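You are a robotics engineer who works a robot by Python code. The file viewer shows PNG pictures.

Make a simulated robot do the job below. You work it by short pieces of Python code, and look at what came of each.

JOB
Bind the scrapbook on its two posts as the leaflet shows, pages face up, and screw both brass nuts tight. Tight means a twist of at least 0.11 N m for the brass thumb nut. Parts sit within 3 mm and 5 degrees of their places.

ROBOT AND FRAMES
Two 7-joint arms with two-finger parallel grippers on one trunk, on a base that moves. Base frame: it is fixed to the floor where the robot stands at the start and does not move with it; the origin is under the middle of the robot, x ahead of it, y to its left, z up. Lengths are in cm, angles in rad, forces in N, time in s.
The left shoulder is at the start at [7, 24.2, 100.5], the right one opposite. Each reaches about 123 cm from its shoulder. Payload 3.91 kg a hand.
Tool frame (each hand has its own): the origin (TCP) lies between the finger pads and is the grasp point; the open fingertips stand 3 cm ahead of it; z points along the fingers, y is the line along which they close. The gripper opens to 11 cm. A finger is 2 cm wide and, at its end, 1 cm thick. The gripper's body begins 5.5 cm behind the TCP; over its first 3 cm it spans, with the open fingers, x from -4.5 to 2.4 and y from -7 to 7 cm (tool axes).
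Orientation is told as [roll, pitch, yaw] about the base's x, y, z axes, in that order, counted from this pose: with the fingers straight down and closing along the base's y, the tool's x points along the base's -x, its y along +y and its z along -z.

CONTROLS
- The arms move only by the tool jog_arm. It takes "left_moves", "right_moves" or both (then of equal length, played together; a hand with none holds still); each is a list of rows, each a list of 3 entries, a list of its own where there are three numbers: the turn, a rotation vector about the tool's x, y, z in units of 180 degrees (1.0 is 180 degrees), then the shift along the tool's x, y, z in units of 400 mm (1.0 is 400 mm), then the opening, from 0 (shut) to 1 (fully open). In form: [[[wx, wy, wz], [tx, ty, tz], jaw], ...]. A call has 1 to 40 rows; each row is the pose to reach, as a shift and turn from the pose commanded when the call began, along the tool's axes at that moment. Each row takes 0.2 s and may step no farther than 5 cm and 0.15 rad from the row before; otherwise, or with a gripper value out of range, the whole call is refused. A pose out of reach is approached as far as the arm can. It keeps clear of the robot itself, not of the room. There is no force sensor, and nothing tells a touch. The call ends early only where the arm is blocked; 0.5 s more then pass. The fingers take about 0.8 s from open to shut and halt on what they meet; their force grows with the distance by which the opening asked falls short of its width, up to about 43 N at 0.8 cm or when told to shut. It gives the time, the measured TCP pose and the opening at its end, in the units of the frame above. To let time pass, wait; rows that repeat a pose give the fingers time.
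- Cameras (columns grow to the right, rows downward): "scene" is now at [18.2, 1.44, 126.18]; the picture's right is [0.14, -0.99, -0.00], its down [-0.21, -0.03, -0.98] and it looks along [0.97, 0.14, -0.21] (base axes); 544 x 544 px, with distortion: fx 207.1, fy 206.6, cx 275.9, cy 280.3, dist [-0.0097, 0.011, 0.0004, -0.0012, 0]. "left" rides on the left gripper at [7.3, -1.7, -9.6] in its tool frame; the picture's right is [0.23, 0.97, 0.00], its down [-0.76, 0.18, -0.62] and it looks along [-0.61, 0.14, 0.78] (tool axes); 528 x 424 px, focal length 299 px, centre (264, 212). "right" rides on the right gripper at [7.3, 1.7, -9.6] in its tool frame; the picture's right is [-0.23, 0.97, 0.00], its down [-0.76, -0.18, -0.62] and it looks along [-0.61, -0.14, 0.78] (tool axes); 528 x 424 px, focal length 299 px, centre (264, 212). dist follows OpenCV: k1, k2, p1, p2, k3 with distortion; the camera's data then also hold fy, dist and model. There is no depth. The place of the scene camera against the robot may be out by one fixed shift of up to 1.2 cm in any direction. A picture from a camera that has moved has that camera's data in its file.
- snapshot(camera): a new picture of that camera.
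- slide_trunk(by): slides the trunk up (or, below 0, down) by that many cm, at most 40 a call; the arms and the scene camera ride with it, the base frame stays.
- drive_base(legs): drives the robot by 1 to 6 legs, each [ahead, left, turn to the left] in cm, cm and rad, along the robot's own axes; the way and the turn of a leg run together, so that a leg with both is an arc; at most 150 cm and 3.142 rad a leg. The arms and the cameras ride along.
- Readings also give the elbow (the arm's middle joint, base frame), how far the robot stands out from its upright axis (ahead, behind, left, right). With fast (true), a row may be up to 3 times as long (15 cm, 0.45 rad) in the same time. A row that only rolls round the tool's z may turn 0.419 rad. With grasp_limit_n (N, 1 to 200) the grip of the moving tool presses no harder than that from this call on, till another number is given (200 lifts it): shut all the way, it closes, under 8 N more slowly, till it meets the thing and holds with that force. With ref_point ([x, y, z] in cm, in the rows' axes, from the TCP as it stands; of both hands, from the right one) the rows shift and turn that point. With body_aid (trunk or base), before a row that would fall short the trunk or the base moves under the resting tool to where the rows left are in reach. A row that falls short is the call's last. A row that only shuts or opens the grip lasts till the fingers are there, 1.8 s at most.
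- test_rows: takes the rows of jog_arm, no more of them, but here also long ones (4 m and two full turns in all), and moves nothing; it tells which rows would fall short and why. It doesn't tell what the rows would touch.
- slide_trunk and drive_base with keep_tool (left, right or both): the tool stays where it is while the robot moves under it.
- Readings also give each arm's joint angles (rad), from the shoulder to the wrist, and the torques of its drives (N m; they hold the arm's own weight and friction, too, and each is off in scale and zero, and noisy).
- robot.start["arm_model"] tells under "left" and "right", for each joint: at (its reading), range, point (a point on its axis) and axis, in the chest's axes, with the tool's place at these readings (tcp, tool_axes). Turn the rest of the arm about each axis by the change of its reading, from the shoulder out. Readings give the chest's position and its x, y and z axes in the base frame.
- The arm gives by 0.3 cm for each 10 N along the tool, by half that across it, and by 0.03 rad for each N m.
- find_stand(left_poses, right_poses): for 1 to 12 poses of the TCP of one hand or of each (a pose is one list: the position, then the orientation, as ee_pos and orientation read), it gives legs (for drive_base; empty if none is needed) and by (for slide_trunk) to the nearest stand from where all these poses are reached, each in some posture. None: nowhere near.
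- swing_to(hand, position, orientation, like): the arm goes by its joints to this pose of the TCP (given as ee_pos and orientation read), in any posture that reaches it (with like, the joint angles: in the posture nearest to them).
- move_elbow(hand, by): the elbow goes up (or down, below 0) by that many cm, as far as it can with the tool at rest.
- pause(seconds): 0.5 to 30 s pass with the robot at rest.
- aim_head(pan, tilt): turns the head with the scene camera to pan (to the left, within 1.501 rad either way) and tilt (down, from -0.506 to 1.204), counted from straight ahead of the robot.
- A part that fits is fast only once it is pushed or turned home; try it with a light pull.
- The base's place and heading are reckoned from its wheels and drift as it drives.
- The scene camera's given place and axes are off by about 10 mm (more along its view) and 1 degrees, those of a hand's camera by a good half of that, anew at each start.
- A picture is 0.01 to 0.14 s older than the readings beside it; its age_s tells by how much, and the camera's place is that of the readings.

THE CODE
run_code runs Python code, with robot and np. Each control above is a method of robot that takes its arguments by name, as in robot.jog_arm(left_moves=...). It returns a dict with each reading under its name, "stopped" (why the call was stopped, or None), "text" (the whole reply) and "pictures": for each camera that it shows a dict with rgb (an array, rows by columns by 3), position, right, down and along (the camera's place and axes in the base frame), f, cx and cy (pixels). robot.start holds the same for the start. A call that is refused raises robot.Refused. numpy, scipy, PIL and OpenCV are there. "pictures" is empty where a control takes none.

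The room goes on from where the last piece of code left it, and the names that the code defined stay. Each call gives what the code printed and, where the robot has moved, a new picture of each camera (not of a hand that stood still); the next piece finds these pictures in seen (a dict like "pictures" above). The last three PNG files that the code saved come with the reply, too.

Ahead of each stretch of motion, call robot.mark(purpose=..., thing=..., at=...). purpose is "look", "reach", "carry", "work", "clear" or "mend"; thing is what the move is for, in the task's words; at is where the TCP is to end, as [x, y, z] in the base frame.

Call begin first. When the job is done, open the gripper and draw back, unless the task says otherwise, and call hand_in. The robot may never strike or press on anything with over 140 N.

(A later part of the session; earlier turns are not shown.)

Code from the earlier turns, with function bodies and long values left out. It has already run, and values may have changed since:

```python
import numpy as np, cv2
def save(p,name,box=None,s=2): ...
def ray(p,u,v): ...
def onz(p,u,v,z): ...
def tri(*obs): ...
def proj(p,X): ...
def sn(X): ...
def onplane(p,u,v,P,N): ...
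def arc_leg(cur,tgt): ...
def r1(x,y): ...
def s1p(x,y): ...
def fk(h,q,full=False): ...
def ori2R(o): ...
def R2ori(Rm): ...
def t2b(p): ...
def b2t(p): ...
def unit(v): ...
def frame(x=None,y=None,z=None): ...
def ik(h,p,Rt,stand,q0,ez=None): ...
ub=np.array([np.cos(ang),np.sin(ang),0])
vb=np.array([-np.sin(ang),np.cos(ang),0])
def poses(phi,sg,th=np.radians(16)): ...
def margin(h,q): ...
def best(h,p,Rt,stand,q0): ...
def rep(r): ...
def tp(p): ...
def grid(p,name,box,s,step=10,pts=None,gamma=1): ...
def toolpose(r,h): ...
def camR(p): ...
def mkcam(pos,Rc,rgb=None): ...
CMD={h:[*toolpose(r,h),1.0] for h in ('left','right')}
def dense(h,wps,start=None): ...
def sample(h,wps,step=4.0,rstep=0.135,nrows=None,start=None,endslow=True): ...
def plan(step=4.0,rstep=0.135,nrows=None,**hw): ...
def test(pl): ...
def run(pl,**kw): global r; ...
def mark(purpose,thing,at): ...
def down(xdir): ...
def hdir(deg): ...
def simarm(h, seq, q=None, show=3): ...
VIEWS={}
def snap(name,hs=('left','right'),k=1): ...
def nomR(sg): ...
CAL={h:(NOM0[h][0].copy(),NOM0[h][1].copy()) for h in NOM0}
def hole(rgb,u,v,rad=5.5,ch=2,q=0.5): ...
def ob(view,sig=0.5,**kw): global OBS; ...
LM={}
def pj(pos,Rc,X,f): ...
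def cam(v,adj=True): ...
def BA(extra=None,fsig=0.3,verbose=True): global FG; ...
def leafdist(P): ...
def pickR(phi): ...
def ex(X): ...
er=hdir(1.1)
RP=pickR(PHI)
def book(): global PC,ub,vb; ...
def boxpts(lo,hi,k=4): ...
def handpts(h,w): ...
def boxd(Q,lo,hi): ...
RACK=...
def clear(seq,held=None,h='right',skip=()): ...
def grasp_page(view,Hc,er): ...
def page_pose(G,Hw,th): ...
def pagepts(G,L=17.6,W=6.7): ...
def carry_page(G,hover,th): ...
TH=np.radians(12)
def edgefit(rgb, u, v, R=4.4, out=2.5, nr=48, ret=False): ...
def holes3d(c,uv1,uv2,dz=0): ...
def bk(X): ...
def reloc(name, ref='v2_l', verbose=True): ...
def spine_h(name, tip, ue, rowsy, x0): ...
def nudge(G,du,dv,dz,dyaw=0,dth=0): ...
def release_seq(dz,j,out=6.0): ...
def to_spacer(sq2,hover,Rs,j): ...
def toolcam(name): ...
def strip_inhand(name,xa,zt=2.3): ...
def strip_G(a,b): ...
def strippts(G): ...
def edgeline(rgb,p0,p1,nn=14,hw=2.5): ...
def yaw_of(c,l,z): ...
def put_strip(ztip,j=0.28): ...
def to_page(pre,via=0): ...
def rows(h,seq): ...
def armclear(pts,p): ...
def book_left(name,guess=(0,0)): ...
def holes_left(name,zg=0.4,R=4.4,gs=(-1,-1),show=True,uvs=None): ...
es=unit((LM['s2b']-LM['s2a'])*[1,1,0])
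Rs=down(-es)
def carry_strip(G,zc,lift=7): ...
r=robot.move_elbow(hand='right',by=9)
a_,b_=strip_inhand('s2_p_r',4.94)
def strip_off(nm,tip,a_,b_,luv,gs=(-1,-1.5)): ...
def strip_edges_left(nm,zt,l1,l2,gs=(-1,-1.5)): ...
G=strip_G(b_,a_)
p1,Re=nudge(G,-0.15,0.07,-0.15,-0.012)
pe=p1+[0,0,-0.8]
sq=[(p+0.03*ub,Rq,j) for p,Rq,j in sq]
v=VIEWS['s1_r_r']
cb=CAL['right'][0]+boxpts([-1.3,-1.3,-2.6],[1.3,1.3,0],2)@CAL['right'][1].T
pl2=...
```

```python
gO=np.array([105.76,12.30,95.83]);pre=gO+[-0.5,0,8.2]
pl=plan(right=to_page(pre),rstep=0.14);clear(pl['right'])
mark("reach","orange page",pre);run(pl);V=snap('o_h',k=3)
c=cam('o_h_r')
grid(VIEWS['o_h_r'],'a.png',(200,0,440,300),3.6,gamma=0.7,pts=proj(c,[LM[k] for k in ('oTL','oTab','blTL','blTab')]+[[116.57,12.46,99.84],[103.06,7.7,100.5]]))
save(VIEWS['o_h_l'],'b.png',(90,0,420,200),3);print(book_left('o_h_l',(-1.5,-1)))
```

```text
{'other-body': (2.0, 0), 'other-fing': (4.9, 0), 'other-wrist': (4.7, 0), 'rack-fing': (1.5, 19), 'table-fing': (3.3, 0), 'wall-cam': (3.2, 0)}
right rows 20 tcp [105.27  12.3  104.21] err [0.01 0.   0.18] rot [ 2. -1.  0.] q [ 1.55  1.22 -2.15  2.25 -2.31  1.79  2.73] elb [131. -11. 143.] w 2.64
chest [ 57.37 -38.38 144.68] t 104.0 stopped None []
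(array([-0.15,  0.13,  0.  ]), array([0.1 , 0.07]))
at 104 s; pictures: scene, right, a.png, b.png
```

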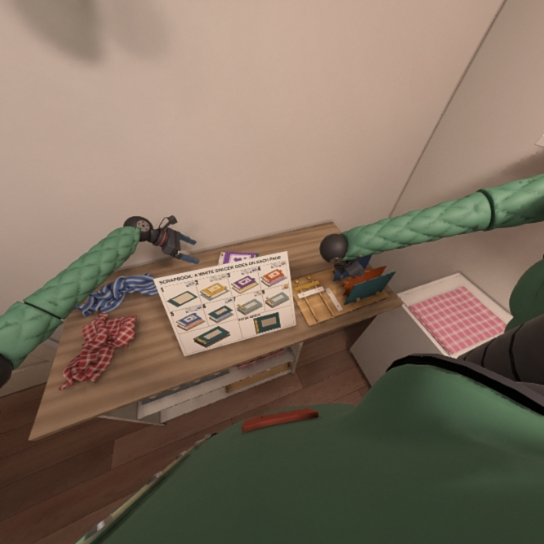

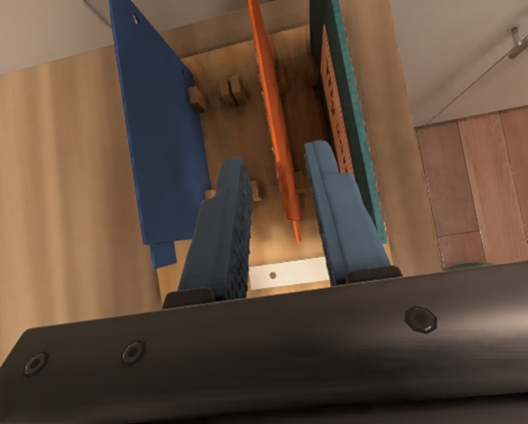

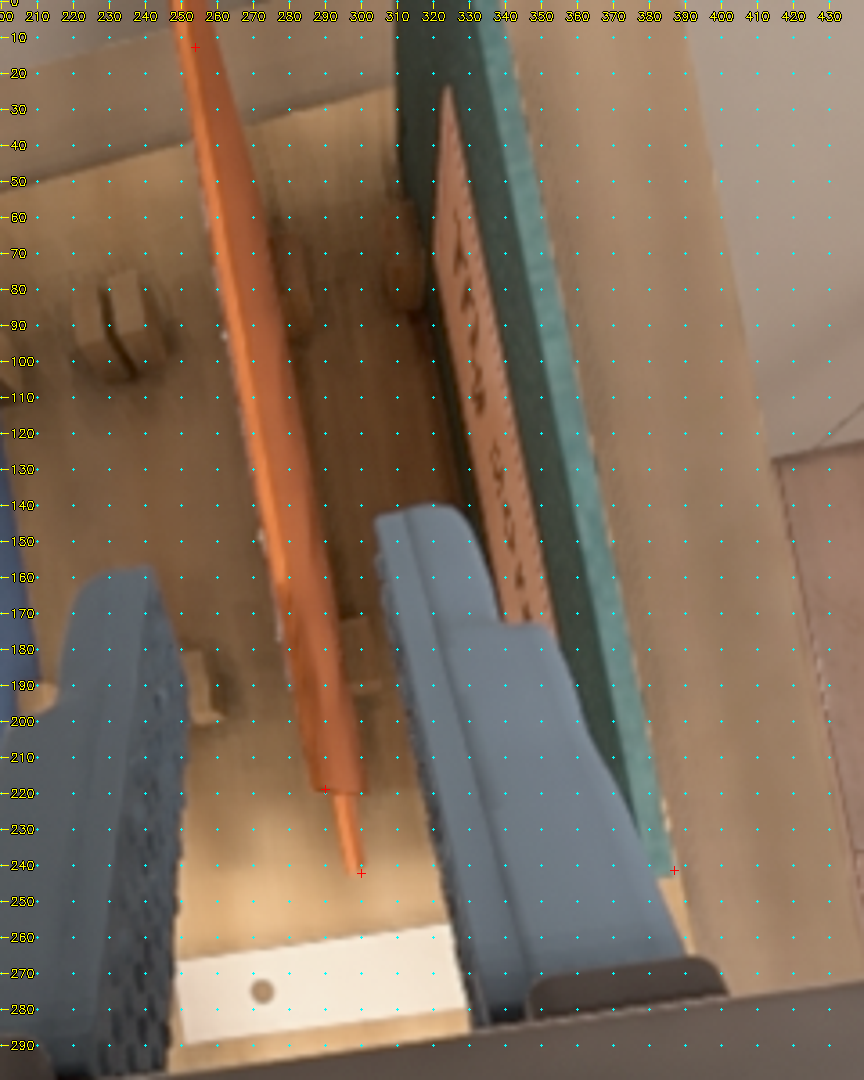

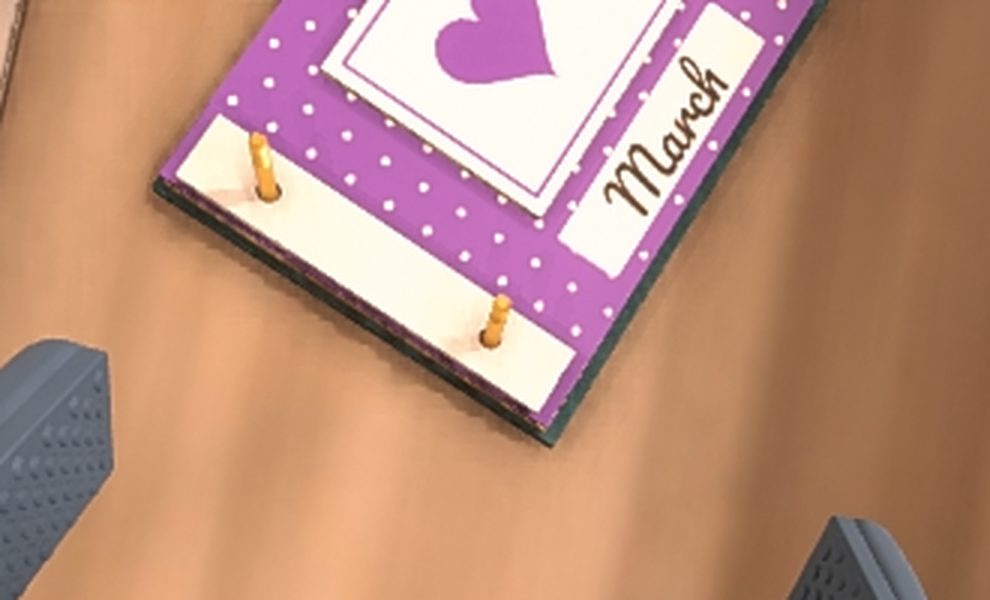

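```python
print(onz(c,288,219,99.84),onz(c,249.3,1,99.84),'green',onz(c,384,243.5,100.5),onz(c,335,1,100.5))
gO=np.array([105.74,12.36,95.85])
pl=plan(right=[(gO,RP,0.22)],step=3,rstep=0.07);pl['right']+=[(gO,RP,0.22),(gO,RP,0.0)]
print([(Rq.T@(np.array([102.95,7.8,100.5])-p)).round(1) for p,Rq,j in pl['right']]);print(test(pl))
mark("reach","orange page",gO)
run(pl);V=snap('o_g',('right',),k=2)
del RACK['or']
G=grasp_page('o_g_r',np.array([104.9+16.05,12.55,93.2]),er);print(G[0],proj(cam('o_g_r'),[104.9,12.28,99.84]))
w=carry_page(G,PC+[0,0,0.6],TH);pl=plan(right=w)
clear(pl['right'],pagepts(G));q=simarm('right',pl['right'],show=6)
im=np.hstack([VIEWS['p_g_r']['rgb'][:240,220:320],VIEWS['o_g_r']['rgb'][:240,220:320]]);grid(im,'b.png',(0,0,200,240),4,gamma=0.7)
```

```text
[104.87  12.32  99.84] [117.31  12.62  99.84] green [102.97   7.84 100.5 ] [115.58   8.18 100.5 ]
[array([-3.4,  4.5, -0.1]), array([-1.7,  4.5, -1.9]), array([ 0.1,  4.5, -3.6]), array([ 1.5,  4.5, -4.5]), array([ 2.2,  4.5, -5. ]), array([ 2.2,  4.5, -5. ]), array([ 2.2,  4.5, -5. ])]
every row is in reach
right rows 7 tcp [105.89  12.4   96.03] err [0.15 0.04 0.18] rot [2. 0. 4.] q [ 1.43  1.05 -2.26  2.11 -2.42  1.89  2.88] elb [127.  -4. 138.] w 0.4
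chest [ 57.22 -38.44 144.48] t 106.3 stopped None []
[ 6.12  0.1  14.12] [[264.25 197.39]]
{'rack-body': (2.1, 0), 'rack-fing': (2.4, 0), 'rack-held': (4.0, 0), 'table-body': (2.5, 25), 'table-cam': (4.8, 25), 'table-held': (2.0, 0), 'wall-cam': (1.6, 25), 'wall-held': (4.3, 22), 'wall-wrist': (4.3, 25)}
0 [105.7  12.4  98. ] res 0.0 [ 1.45  1.08 -2.25  2.15 -2.39  1.88  2.85] elb [128.  -4. 139.] wr [ 90.  12. 109.] [10.5, 9.8]
6 [104.2  15.5 119.1] res 0.0 [ 1.78  1.34 -2.02  2.34 -2.1   1.8   2.45] elb [133. -16. 146.] wr [ 94.  14. 135.] [23.1, 30.2]
12 [ 95.1  30.1 119.8] res 0.0 [ 1.73  1.25 -1.9   2.12 -1.85  1.14  1.95] elb [131. -11. 146.] wr [ 96.  24. 138.] [23.8, 33.0]
18 [ 85.3  39.5 110.9] res 0.0 [ 1.34  1.08 -1.66  1.76 -1.05  0.69  0.83] elb [127.  -3. 137.] wr [ 99.  36. 124.] [22.5, 26.6]
24 [74.7 46.2 94.9] res 0.0 [ 0.93  0.61 -1.31  1.04 -0.51  1.29 -0.18] elb [109.   7. 117.] wr [93. 50. 99.] [22.5, 10.4]
25 [73.9 46.4 93.7] res 0.0 [ 0.92  0.57 -1.3   0.98 -0.5   1.35 -0.23] elb [107.   7. 116.] wr [92. 51. 97.] [21.5, 9.7]
at 106 s; pictures: scene, right, b.png
```

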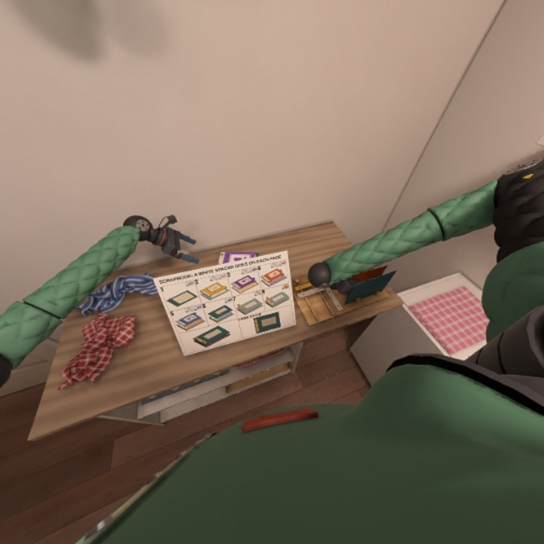

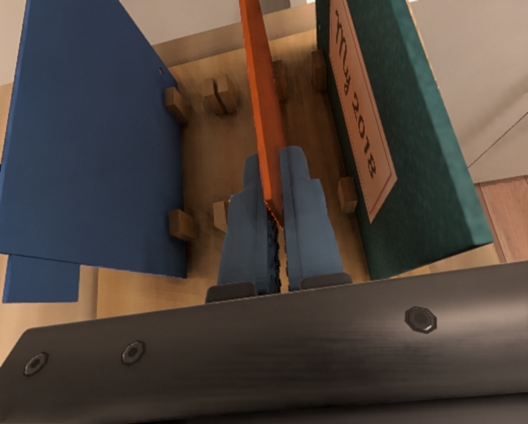

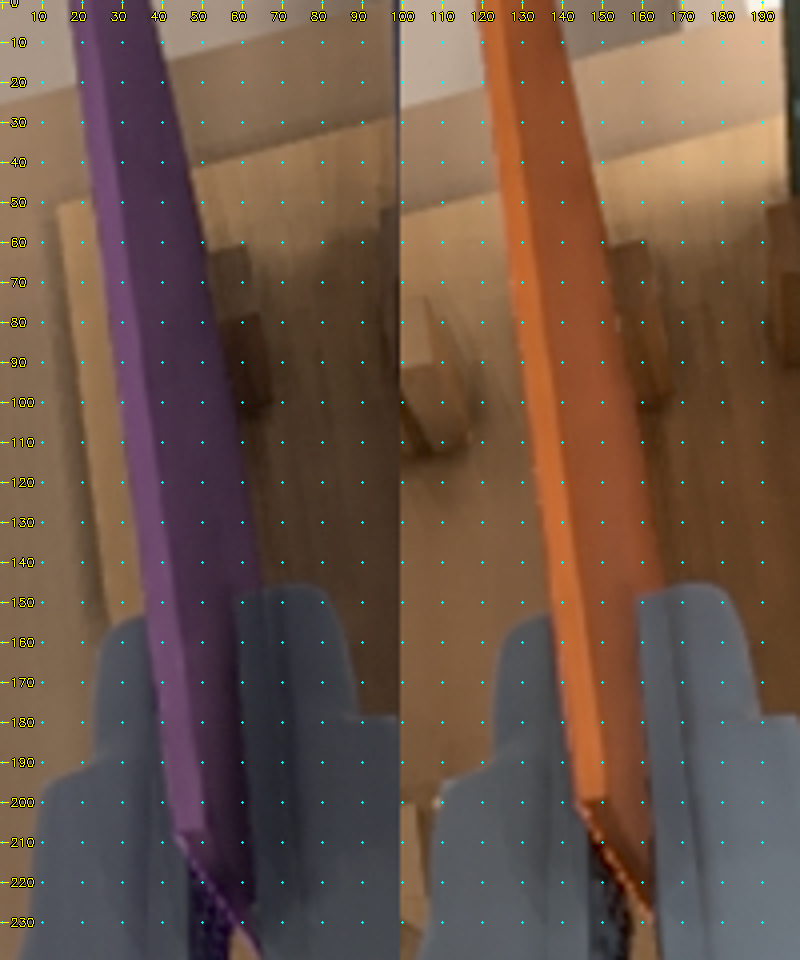

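```python
def page_hover(G,du,dv,name,thing,zc=0.65,dzb=0.16):
    w=carry_page(G,PC+[0,0,zc-dzb]+du*ub+dv*vb,TH)
    w=w[:-1]+[(w[-1][0]+[1.2,-0.4,2.5],w[-1][1],0),w[-1]]
    pl=plan(right=w);mark("carry",thing,w[-1][0]);run(pl);snap(name,k=4)
    grid(VIEWS[name+'_r'],'b.png',(230,0,350,80),8)
page_hover(G,-0.40,0.07,'o_i','orange page')
holes_left('o_i_l',0.65,gs=(-1.5,-1))
```

```text
right rows 27 tcp [73.55 46.4  93.8 ] err [-0.01 -0.23  0.18] rot [ 2. -7. -1.] q [ 0.95  0.58 -1.34  0.99 -0.48  1.33 -0.24] elb [108.   6. 118.] w 0.4
chest [ 57.01 -38.03 144.53] t 112.9 stopped None []
book [-0.1   0.15] 0.0023 [0.06 0.07] px [([258.86, 96.94], 4.28, 0.1), ([175.25, 41.32], 4.31, 0.09)]
 by spacing [ 0.11 -0.09  0.51] yaw -0.0024
 at z [ 0.04 -0.13  0.65] yaw -0.0024
at 113 s; pictures: scene, right, b.png, a.png
```

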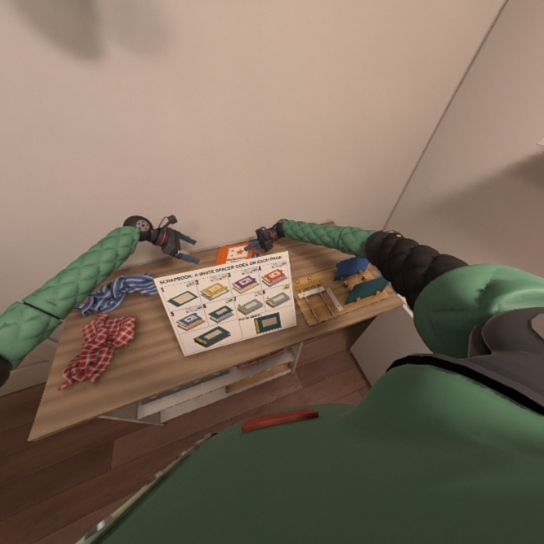

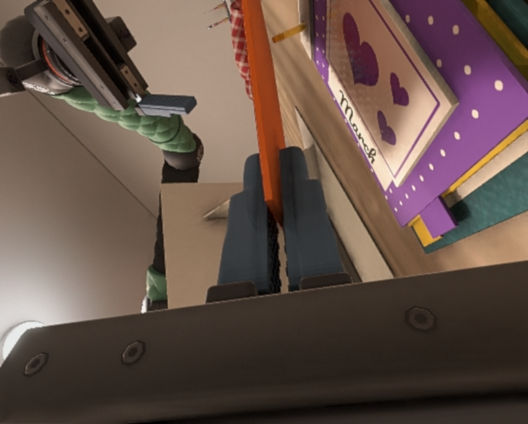

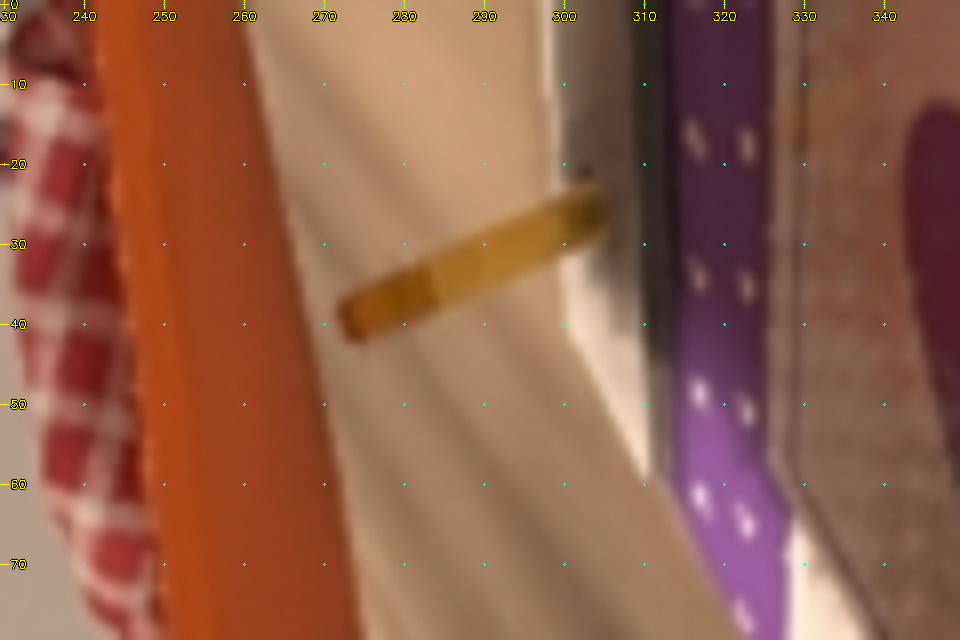

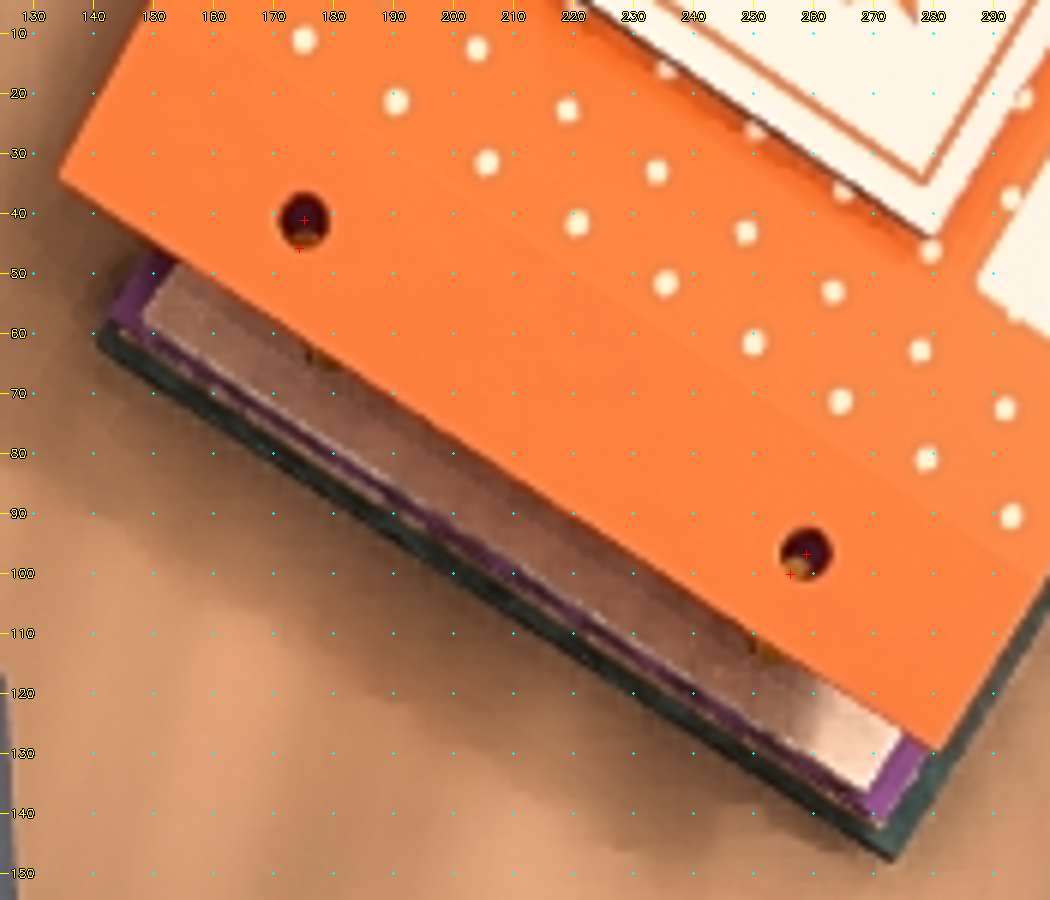

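```python
def page_thread(du,dv,dyaw,z,name,thing,gs=(-1.5,-1)):
    p1,Re=nudge(G,du,dv,-0.12,dyaw);d=z+0.25-0.12;pe=p1+[0,0,-d]
    mark("work",thing,pe)
    run({'right':[(p1,Re,0),(p1-[0,0,0.18*d],Re,0),(p1-[0,0,0.58*d],Re,0),(pe,Re,0)]});snap(name,k=4)
    holes_left(name+'_l',-0.22,gs=gs)
page_thread(-0.115,0.04,0,0.51,'o_j','orange page')
```

```text
right rows 4 tcp [73.62 46.76 92.99] err [0.15 0.05 0.13] rot [ 4. -5. -3.] q [ 0.95  0.56 -1.34  0.96 -0.48  1.34 -0.25] elb [107.   7. 117.] w 0.4
chest [ 57.01 -38.03 144.53] t 114.1 stopped None []
book [-0.13  0.15] 0.0016 [0.8 0.1] px [([254.96, 101.3], 4.08, 0.19), ([174.17, 47.45], 4.84, 0.06)]
 by spacing [ 0.03  0.09 -0.31] yaw -0.0047
 at z [-0.    0.06 -0.22] yaw -0.0047
at 114 s; pictures: scene, right, a.png
```

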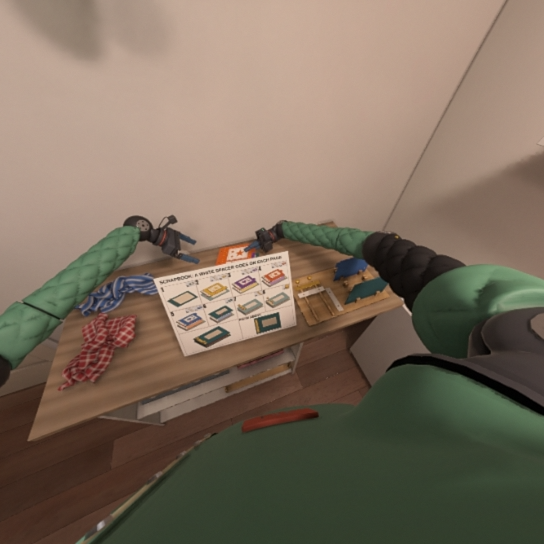

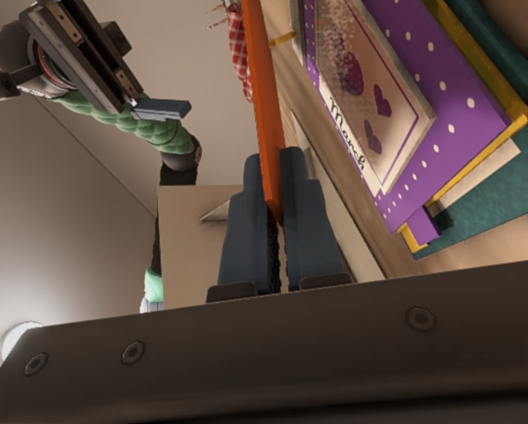

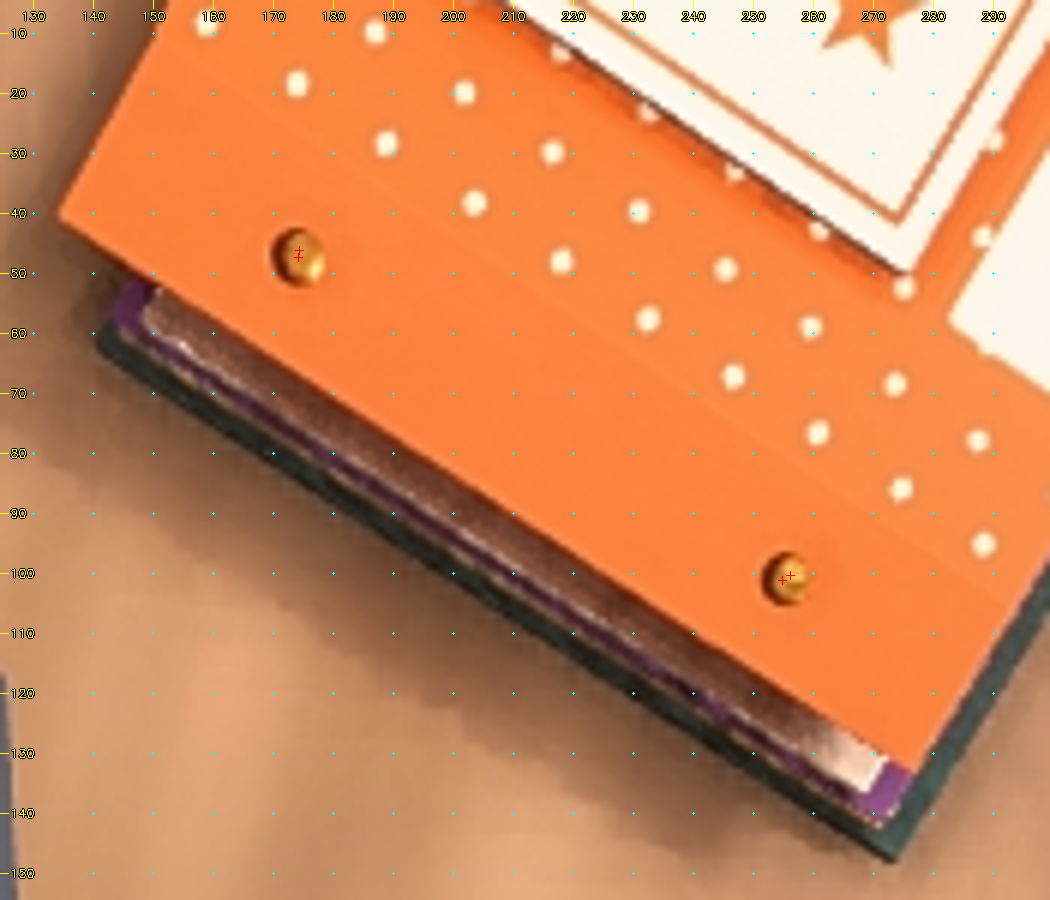

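```python
sq,sq2=release_seq(0.72,0.4,6.3);sq=[(p-0.04*vb,Rq,j) for p,Rq,j in sq]
clear(sq+sq2)
mark("work","orange page",sq[-1][0]);run({'right':sq})
s3c=(LM['s3a']+LM['s3b'])/2
g=np.r_[(s3c+es*1.2)[:2],90.15]+[0,-0.07,0];j=2.8/11
sq=to_spacer(sq2,g+[0,0,3],Rs,j)+[(g+[0,0,1.7],Rs,j),(g+[0,0,0.8],Rs,j),(g+[0,0,0.25],Rs,j),(g,Rs,j)];clear(sq)
mark("reach","white spacer",g);run({'right':sq});V=snap('s3_d',k=2)
tc=toolcam('s3_d_r');rgb=VIEWS['s3_d_r']['rgb']
gs=proj(tc,[[4.9,0.07,2.3],[-2.5,0.07,2.3]])
f1=edgefit(rgb,*gs[0],9.8,3);f2=edgefit(rgb,*gs[1],5.8);print(holes3d(tc,f1[0],f2[0]))
save(VIEWS['s3_d_l'],'b.png',(90,0,420,200),3);print(book_left('s3_d_l',(-1.5,-1)))
```

```text
{'table-body': (0.9, 1), 'table-cam': (3.2, 6), 'table-fing': (2.0, 6), 'table-wrist': (4.1, 6), 'wall-cam': (1.4, 5), 'wall-wrist': (4.1, 5)}
right rows 6 tcp [73.48 46.73 92.34] err [-0.    0.07  0.2 ] rot [-3. -4.  0.] q [ 0.94  0.56 -1.34  0.94 -0.48  1.35 -0.26] elb [106.   7. 117.] w 4.4
chest [ 57.   -38.02 144.53] t 115.7 stopped None []
{'leaf-cam': (3.9, 19), 'rack-body': (4.3, 17), 'table-body': (0.9, 0), 'table-cam': (3.2, 0), 'table-fing': (1.1, 23), 'table-wrist': (4.1, 0), 'wall-cam': (1.7, 0), 'wall-wrist': (4.4, 0)}
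right rows 24 tcp [93.42 17.48 90.3 ] err [-0.02  0.04  0.15] rot [-3. -3. -4.] q [ 1.03  1.16 -1.67  2.03 -2.06  1.16 -0.6 ] elb [129. -11. 132.] w 2.8
chest [ 57.24 -38.3  144.59] t 121.7 stopped None []
(array([5.25, 0.22, 0.1 ]), array([-2.15,  0.39,  0.1 ]))
(array([-0.16,  0.14,  0.  ]), array([0.1 , 0.12]))
at 122 s; pictures: scene, right, b.png
```

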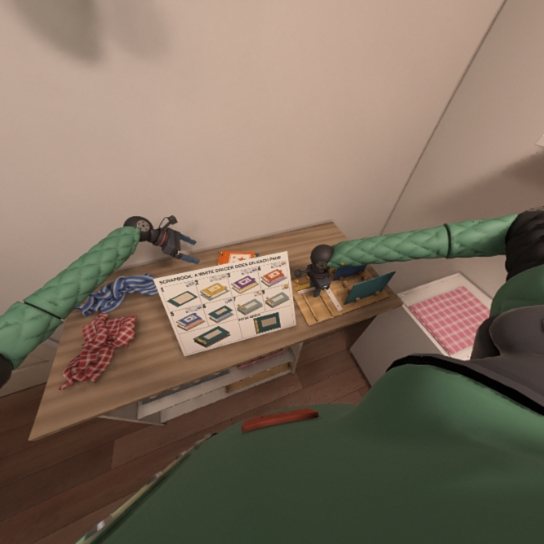

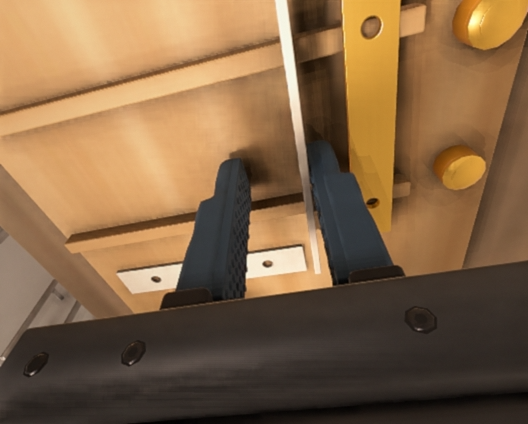

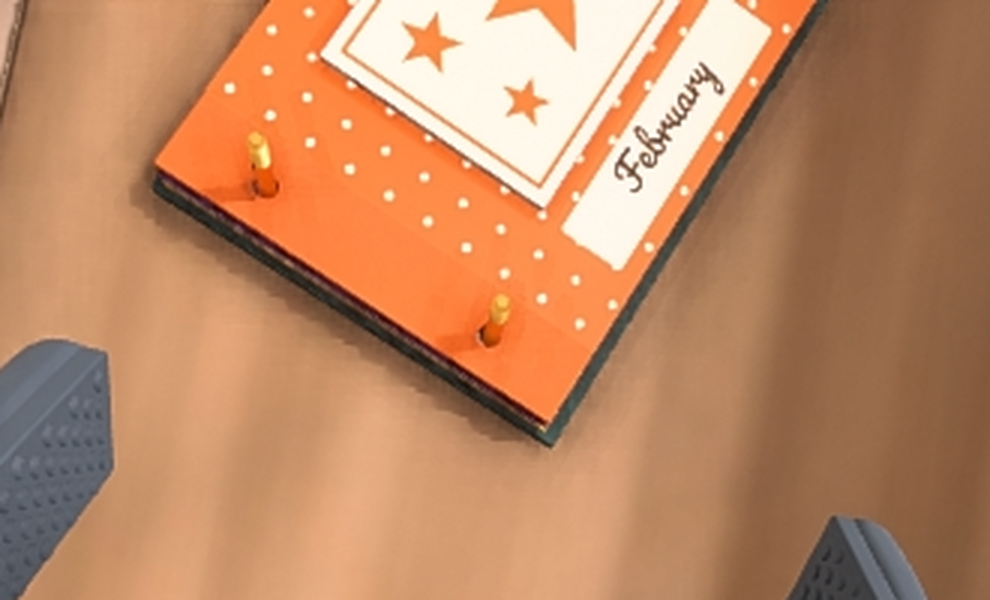

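```python
snap('s3_e',('right',),k=4)
grid(VIEWS['s3_e_r'],'a.png',(230,0,420,290),4,gamma=0.8)
tc=toolcam('s3_e_r');rgb=VIEWS['s3_e_r']['rgb']
for z in (0.4,0.7,1.0):
    print(z,[onz(tc,*uv,z) for uv in ((275.5,1),(287,1),(314.5,274),(319.5,274))])
c2=cam('s2_g_r');r2_=VIEWS['s2_g_r']['rgb'];print('s3 after s2 grasp',onz(c2,*edgefit(r2_,357.5,31,10,3)[0],88.08),onz(c2,*edgefit(r2_,363,204.5,5.8)[0],88.08),'s4',onz(c2,185,273,87.1))
c2=cam('s2_h_r');r2_=VIEWS['s2_h_r']['rgb'];print('s3 before',onz(c2,*edgefit(r2_,350.5,25.5,10,3)[0],88.08))
c3=cam('s3_e_r');print('brass',onz(c3,*edgefit(rgb,372,27,10.5,3)[0],88.1),LM['bra'],'s4',onz(c3,267.5,264,87.12),LM['s4b'])
grid(VIEWS['o_h_r'],'b.png',(120,230,420,310),4)
```

```text
0.4 [array([6.44, 1.21, 0.4 ]), array([6.37, 1.5 , 0.4 ]), array([-4.83,  0.85,  0.4 ]), array([-4.88,  1.09,  0.4 ])]
0.7 [array([6.42, 1.21, 0.7 ]), array([6.35, 1.52, 0.7 ]), array([-5.2 ,  0.84,  0.7 ]), array([-5.26,  1.09,  0.7 ])]
1.0 [array([6.4 , 1.22, 1.  ]), array([6.33, 1.53, 1.  ]), array([-5.57,  0.84,  1.  ]), array([-5.63,  1.09,  1.  ])]
s3 after s2 grasp [88.56 17.6  88.08] [95.99 17.83 88.08] s4 [100.25   6.9   87.1 ]
s3 before [88.56 17.47 88.08]
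brass [88.43 21.41 88.1 ] [88.44 21.18 88.1 ] s4 [100.26  15.62  87.12] [100.15  15.39  87.12]
at 122 s; pictures: a.png, b.png
```

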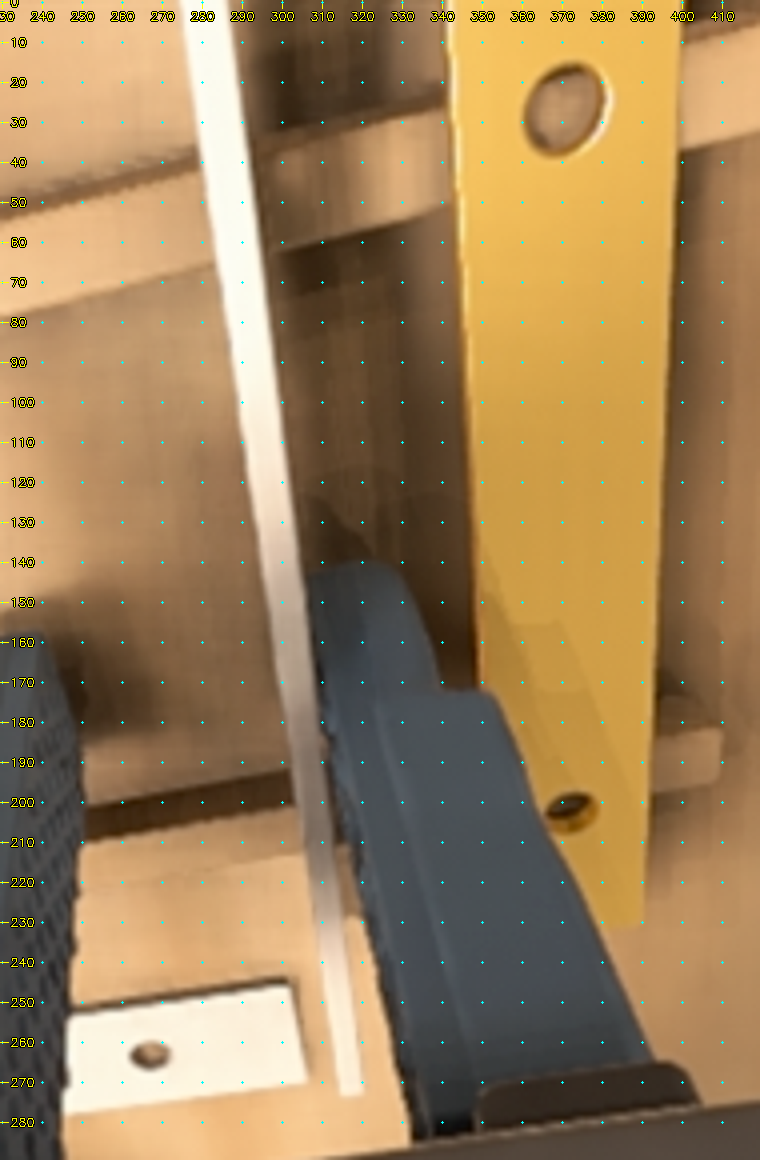

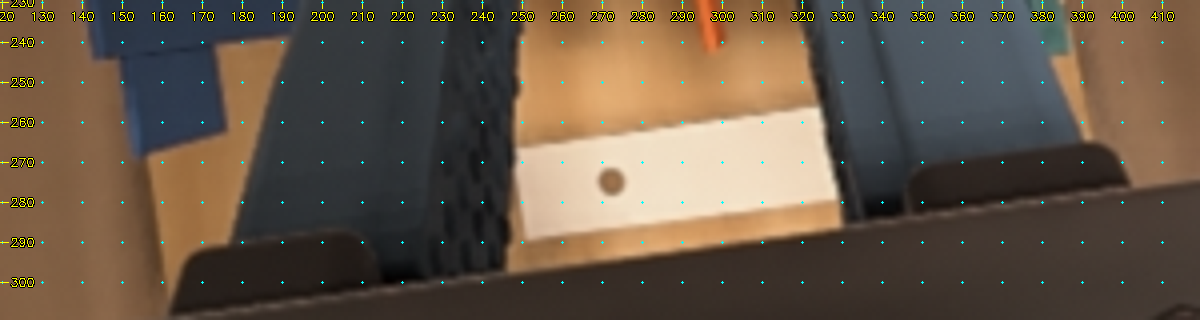

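```python
p0=CMD['right'][0].copy();j=2.8/11;p1=p0+[0,0,1.8];p2=p1+[0,-0.65,0]
mark("mend","white spacer",p2)
run({'right':[(p0+[0,0,0.9],Rs,j),(p1,Rs,j),(p1+[0,-0.2,0],Rs,j),(p1+[0,-0.45,0],Rs,j),(p2,Rs,j)]});V=snap('s3_f',('right',),k=3)
grid(VIEWS['s3_f_r'],'a.png',(200,0,440,260),4)
```

```text
right rows 5 tcp [93.34 16.73 92.27] err [-0.11 -0.07  0.32] rot [-3. -3. -4.] q [ 1.06  1.18 -1.68  2.07 -2.05  1.18 -0.59] elb [130. -11. 133.] w 2.8
chest [ 57.23 -38.3  144.66] t 123.0 stopped None []
at 123 s; pictures: scene, right, a.png
```

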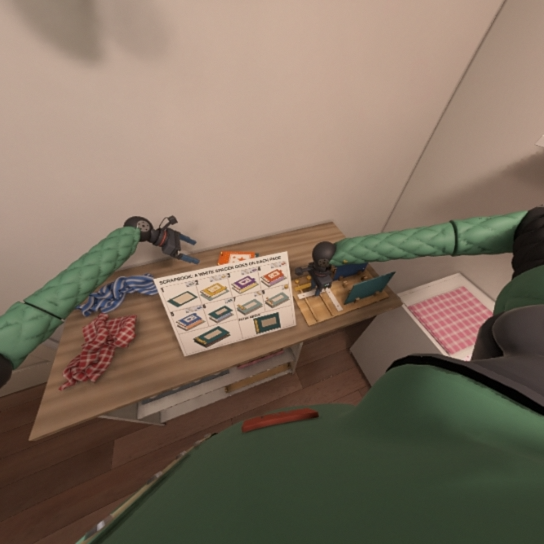

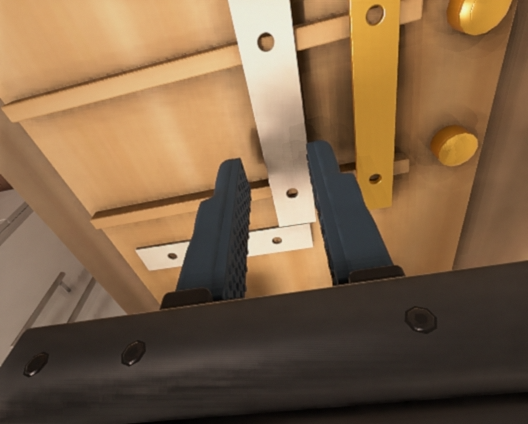

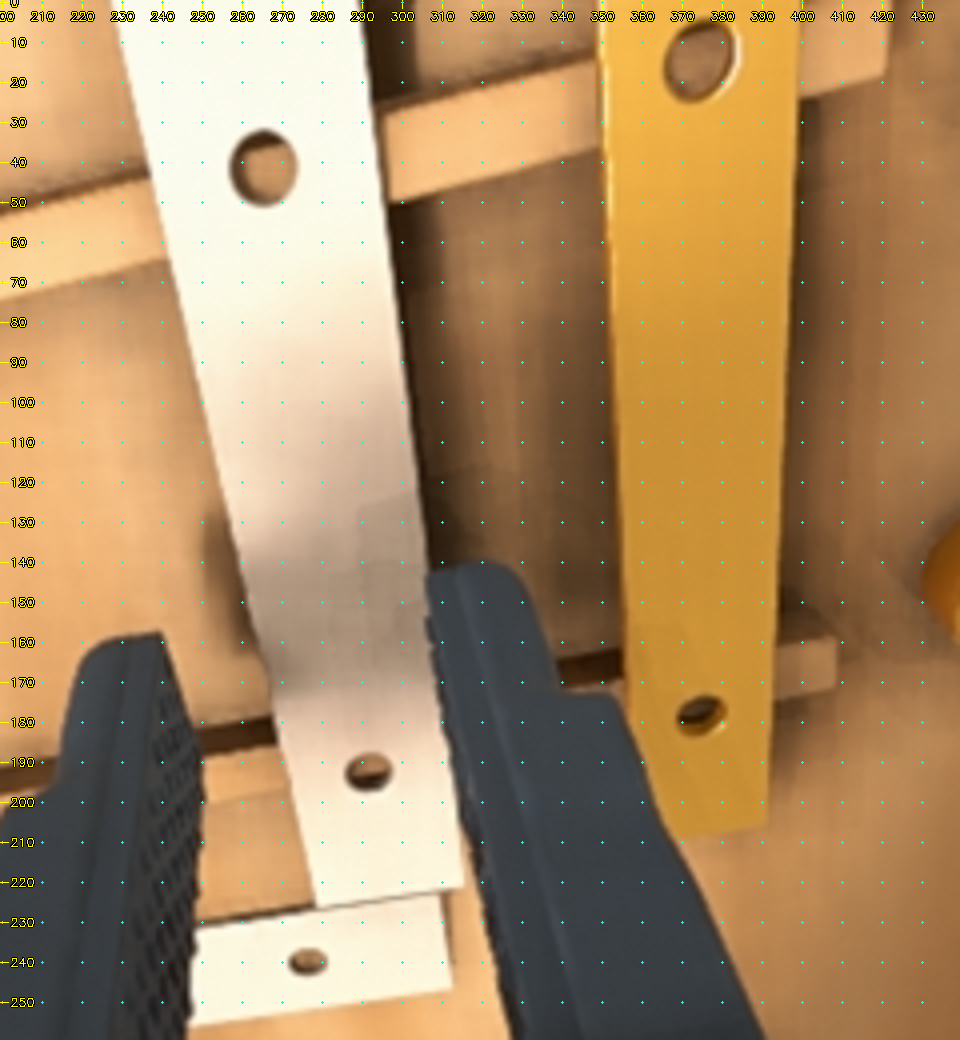

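```python
def strip_find(name,uv1,uv2,R1=9,R2=5.3):
    tc=toolcam(name);rgb=VIEWS[name]['rgb'];f1=edgefit(rgb,*uv1,R1,3);f2=edgefit(rgb,*uv2,R2)
    a,b=holes3d(tc,f1[0],f2[0]);print('in tool',a,b,f1[2],f2[2]);return a,b
def strip_grasp(a,b,j,xo=1.2,zt=2.3,thing='white spacer',dy=0):
    p0,Rq,_=CMD['right'];x=unit((a-b)*[1,1,0]);Rn=Rq@frame(x=x,z=[0,0,1]);g=p0+Rq@((a+b)/2-x*xo+[0,dy,-zt]);h=p0[2]-g[2]
    top=np.r_[g[:2],g[2]+min(h,1.1)]
    sq=sample('right',[(top,Rn,j)],step=1.5,nrows=2)+[(top-[0,0,0.3],Rn,j),(g+[0,0,0.3],Rn,j),(g,Rn,j),(g,Rn,j),(g,Rn,0)]
    mark("reach",thing,g);run({'right':sq})
a_,b_=strip_find('s3_f_r',(265.3,41.5),(291.7,192.5))
c3=cam('s3_f_r');rgb=VIEWS['s3_f_r']['rgb']
print('brass',onz(c3,*edgefit(rgb,375,14.5,9.5,3)[0],88.1),onz(c3,*edgefit(rgb,374.5,178.3,5.5)[0],88.1),'s4',onz(c3,*edgefit(rgb,276.5,240,4)[0],87.12),onz(c3,*edgefit(rgb,172.5,256,4)[0],87.12))
strip_grasp(a_,b_,3.05/11);V=snap('s3_g',('right',),k=2)
a_,b_=strip_inhand('s3_g_r',4.9)
```

```text
in tool [4.98 0.61 4.21] [-2.43  0.39  4.21] 0.07543123895244022 0.10514393358683508
brass [88.39 21.34 88.1 ] [95.79 21.52 88.1 ] s4 [100.15  15.54  87.12] [100.19   8.11  87.12]
right rows 7 tcp [93.28 17.21 90.3 ] err [-0.09 -0.05  0.26] rot [ 6. -3.  4.] q [ 1.04  1.16 -1.68  2.04 -2.08  1.15 -0.56] elb [129. -11. 131.] w 2.05
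chest [ 57.22 -38.29 144.66] t 124.9 stopped None []
px (array([248.88,  57.25]), np.float64(10.084972026302315), np.float64(0.08910075621017208)) (array([286.3 , 217.42]), np.float64(5.654320455607839), np.float64(0.07670110488093693)) guess [248.97  58.67 286.94 217.25] tool [4.96 0.02 2.23] [-2.45 -0.03  2.23]
at 125 s; pictures: scene, right
```

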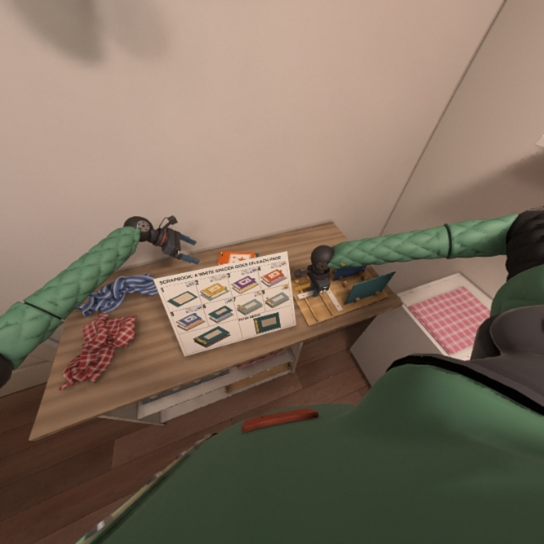

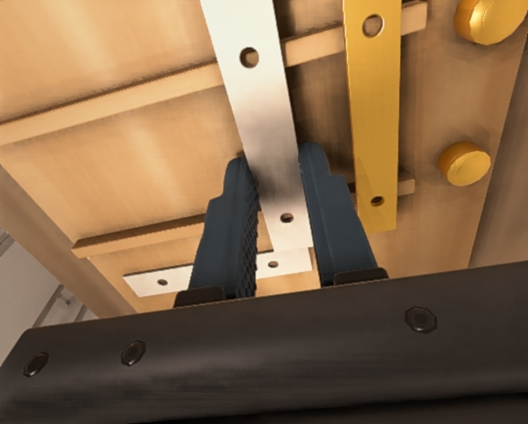

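```python
G=strip_G(b_,a_);BOFF=-0.17*ub+0.12*vb
def strip_hover(name,thing,xa,raise_by=9,lift=7):
    global r,a_,b_,G
    w=carry_strip(G,0.8,lift);pl=plan(right=w);clear(pl['right'],strippts(G))
    mark("carry",thing,w[-1][0])
    if raise_by: r=robot.move_elbow(hand='right',by=raise_by)
    run(pl);snap(name,k=4)
    a_,b_=strip_inhand(name+'_r',xa);G=strip_G(b_,a_)
    c=cam(name+'_r');v=VIEWS[name+'_r'];print('kin',bk(v['p']+v['R']@a_),bk(v['p']+v['R']@b_))
    u0,v0=proj(toolcam(name+'_r'),a_)[0].astype(int)
    grid(v,'a.png',(u0-18,v0-18,u0+18,v0+18),18,step=5,gamma=0.7)
    grid(VIEWS[name+'_l'],'b.png',(225,55,305,150),8,step=5)
strip_hover('s3_p','white spacer',4.96)
```

```text
{'leaf-cam': (4.3, 0), 'other-body': (2.1, 18), 'other-wrist': (4.7, 18), 'rack-body': (4.8, 1), 'rack-held': (4.1, 2), 'table-fing': (3.1, 0), 'table-held': (3.5, 0), 'wall-cam': (3.2, 18)}
right rows 19 tcp [58.58 48.02 92.85] err [0.05 0.02 0.13] rot [ 2. -1.  0.] q [ 1.37  0.33 -1.87  1.27 -1.67  1.16  1.36] elb [ 95.  19. 133.] w 2.05
chest [ 56.87 -37.99 144.45] t 131.9 stopped None []
px (array([248.98,  57.34]), np.float64(10.42590641632021), np.float64(0.13221270628220802)) (array([286.77, 217.65]), np.float64(5.771305095447284), np.float64(0.11008492455421517)) guess [248.53  56.83 286.72 216.35] tool [4.96 0.02 2.2 ] [-2.45 -0.    2.2 ]
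kin [-0.09  3.86  0.84] [-0.06 -3.55  0.82]
at 132 s; pictures: scene, right, a.png, b.png
```

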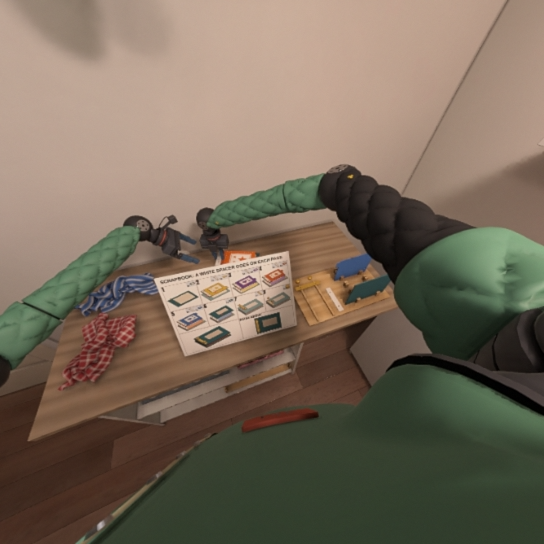

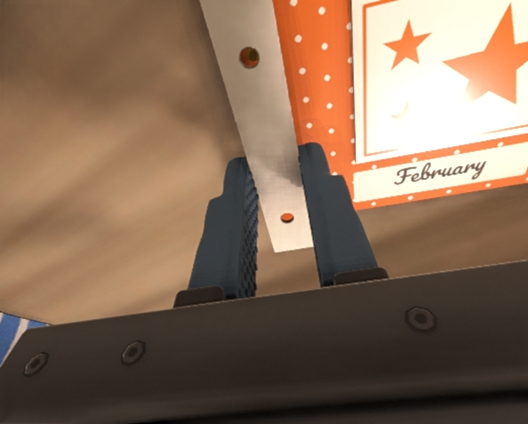

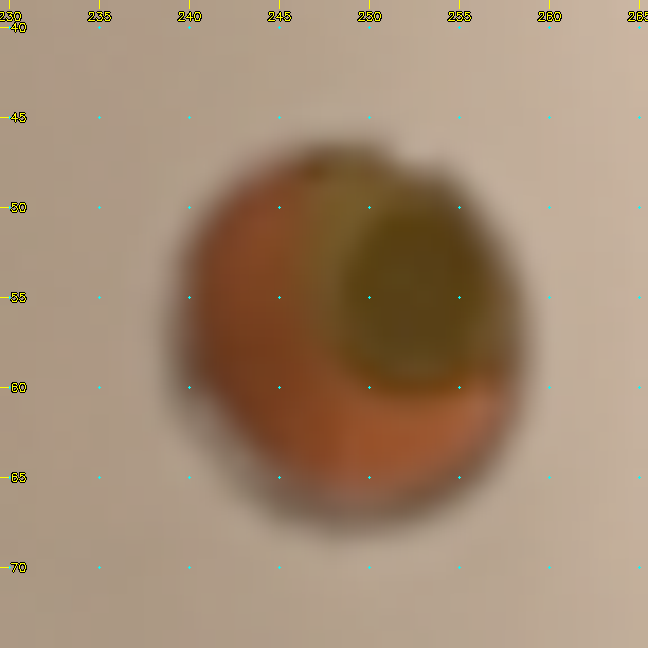

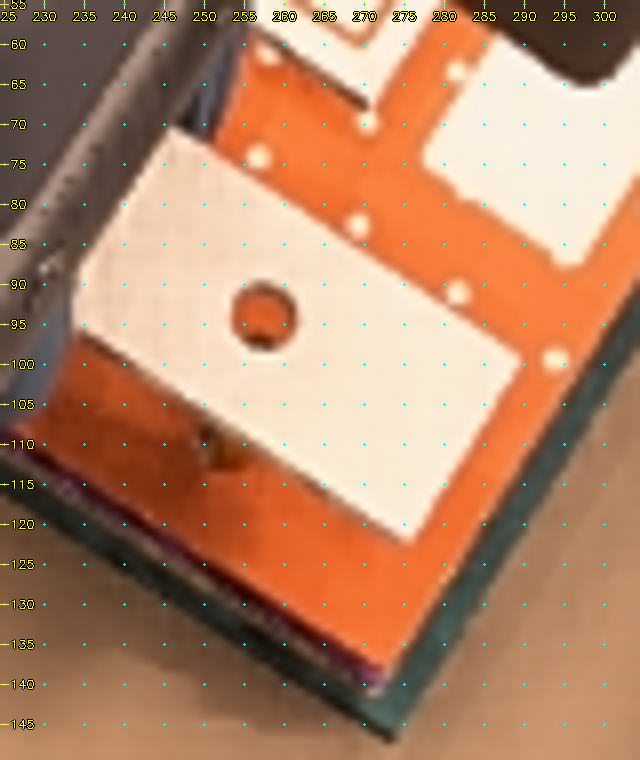

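```python
strip_off('s3_p',(252.6,53.2),a_,b_,(257.4,94),gs=(-1.5,-1))
strip_edges_left('s3_p_l',0.82,((251,73),(287,97.5)),((237,96.5),(273,120.5)),gs=(-1.5,-1))
```

```text
far: tip [-0.   3.8  0. ] hole-tip [-0.09  0.05  0.84] kin yaw 0.0035
book [-0.02  0.19] 0.0032 [0.31 0.09] near px (array([257.57,  94.09]), np.float64(4.265836455669361), np.float64(0.0694285346098586)) hole-tip [0.   0.03 0.82]
[ 1.11 -2.4   0.82] [ 1.12 -5.7   0.82] 0.07
[-1.1  -2.49  0.82] [-1.09 -5.73  0.82] 0.12
at 132 s; pictures: none, as the robot has not moved
```

```python
def strip_thread(du,dv,dyaw,z,name,thing,xa):
    p1,Re=nudge(G,du,dv,-0.15,dyaw);d=z+0.1-0.15;pe=p1+[0,0,-d]
    mark("work",thing,pe)
    run({'right':[(p1,Re,0),(p1-[0,0,0.15*d],Re,0),(p1-[0,0,0.55*d],Re,0),(pe,Re,0)]});snap(name,k=2)
    strip_inhand(name+'_r',xa)
    grid(VIEWS[name+'_r'],'b.png',(190,0,370,260),3.5)
    grid(VIEWS[name+'_l'],'a.png',(200,50,320,160),5)
strip_thread(0.06,-0.04,-0.004,0.83,'s3_q','white spacer',4.96)
```

```text
right rows 4 tcp [58.7  47.8  91.95] err [ 0.14 -0.14  0.16] rot [ 2. -2.  4.] q [ 1.36  0.33 -1.87  1.26 -1.68  1.15  1.35] elb [ 95.  18. 133.] w 2.05
chest [ 56.83 -37.99 144.45] t 132.9 stopped None []
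px (array([248.79,  57.26]), np.float64(10.66419657645322), np.float64(0.14658430848526738)) (array([286.65, 217.75]), np.float64(6.041069462371802), np.float64(0.2246630743371867)) guess [248.53  56.83 286.72 216.35] tool [4.97 0.02 2.19] [-2.45 -0.01  2.19]
at 133 s; pictures: scene, right, b.png, a.png
```

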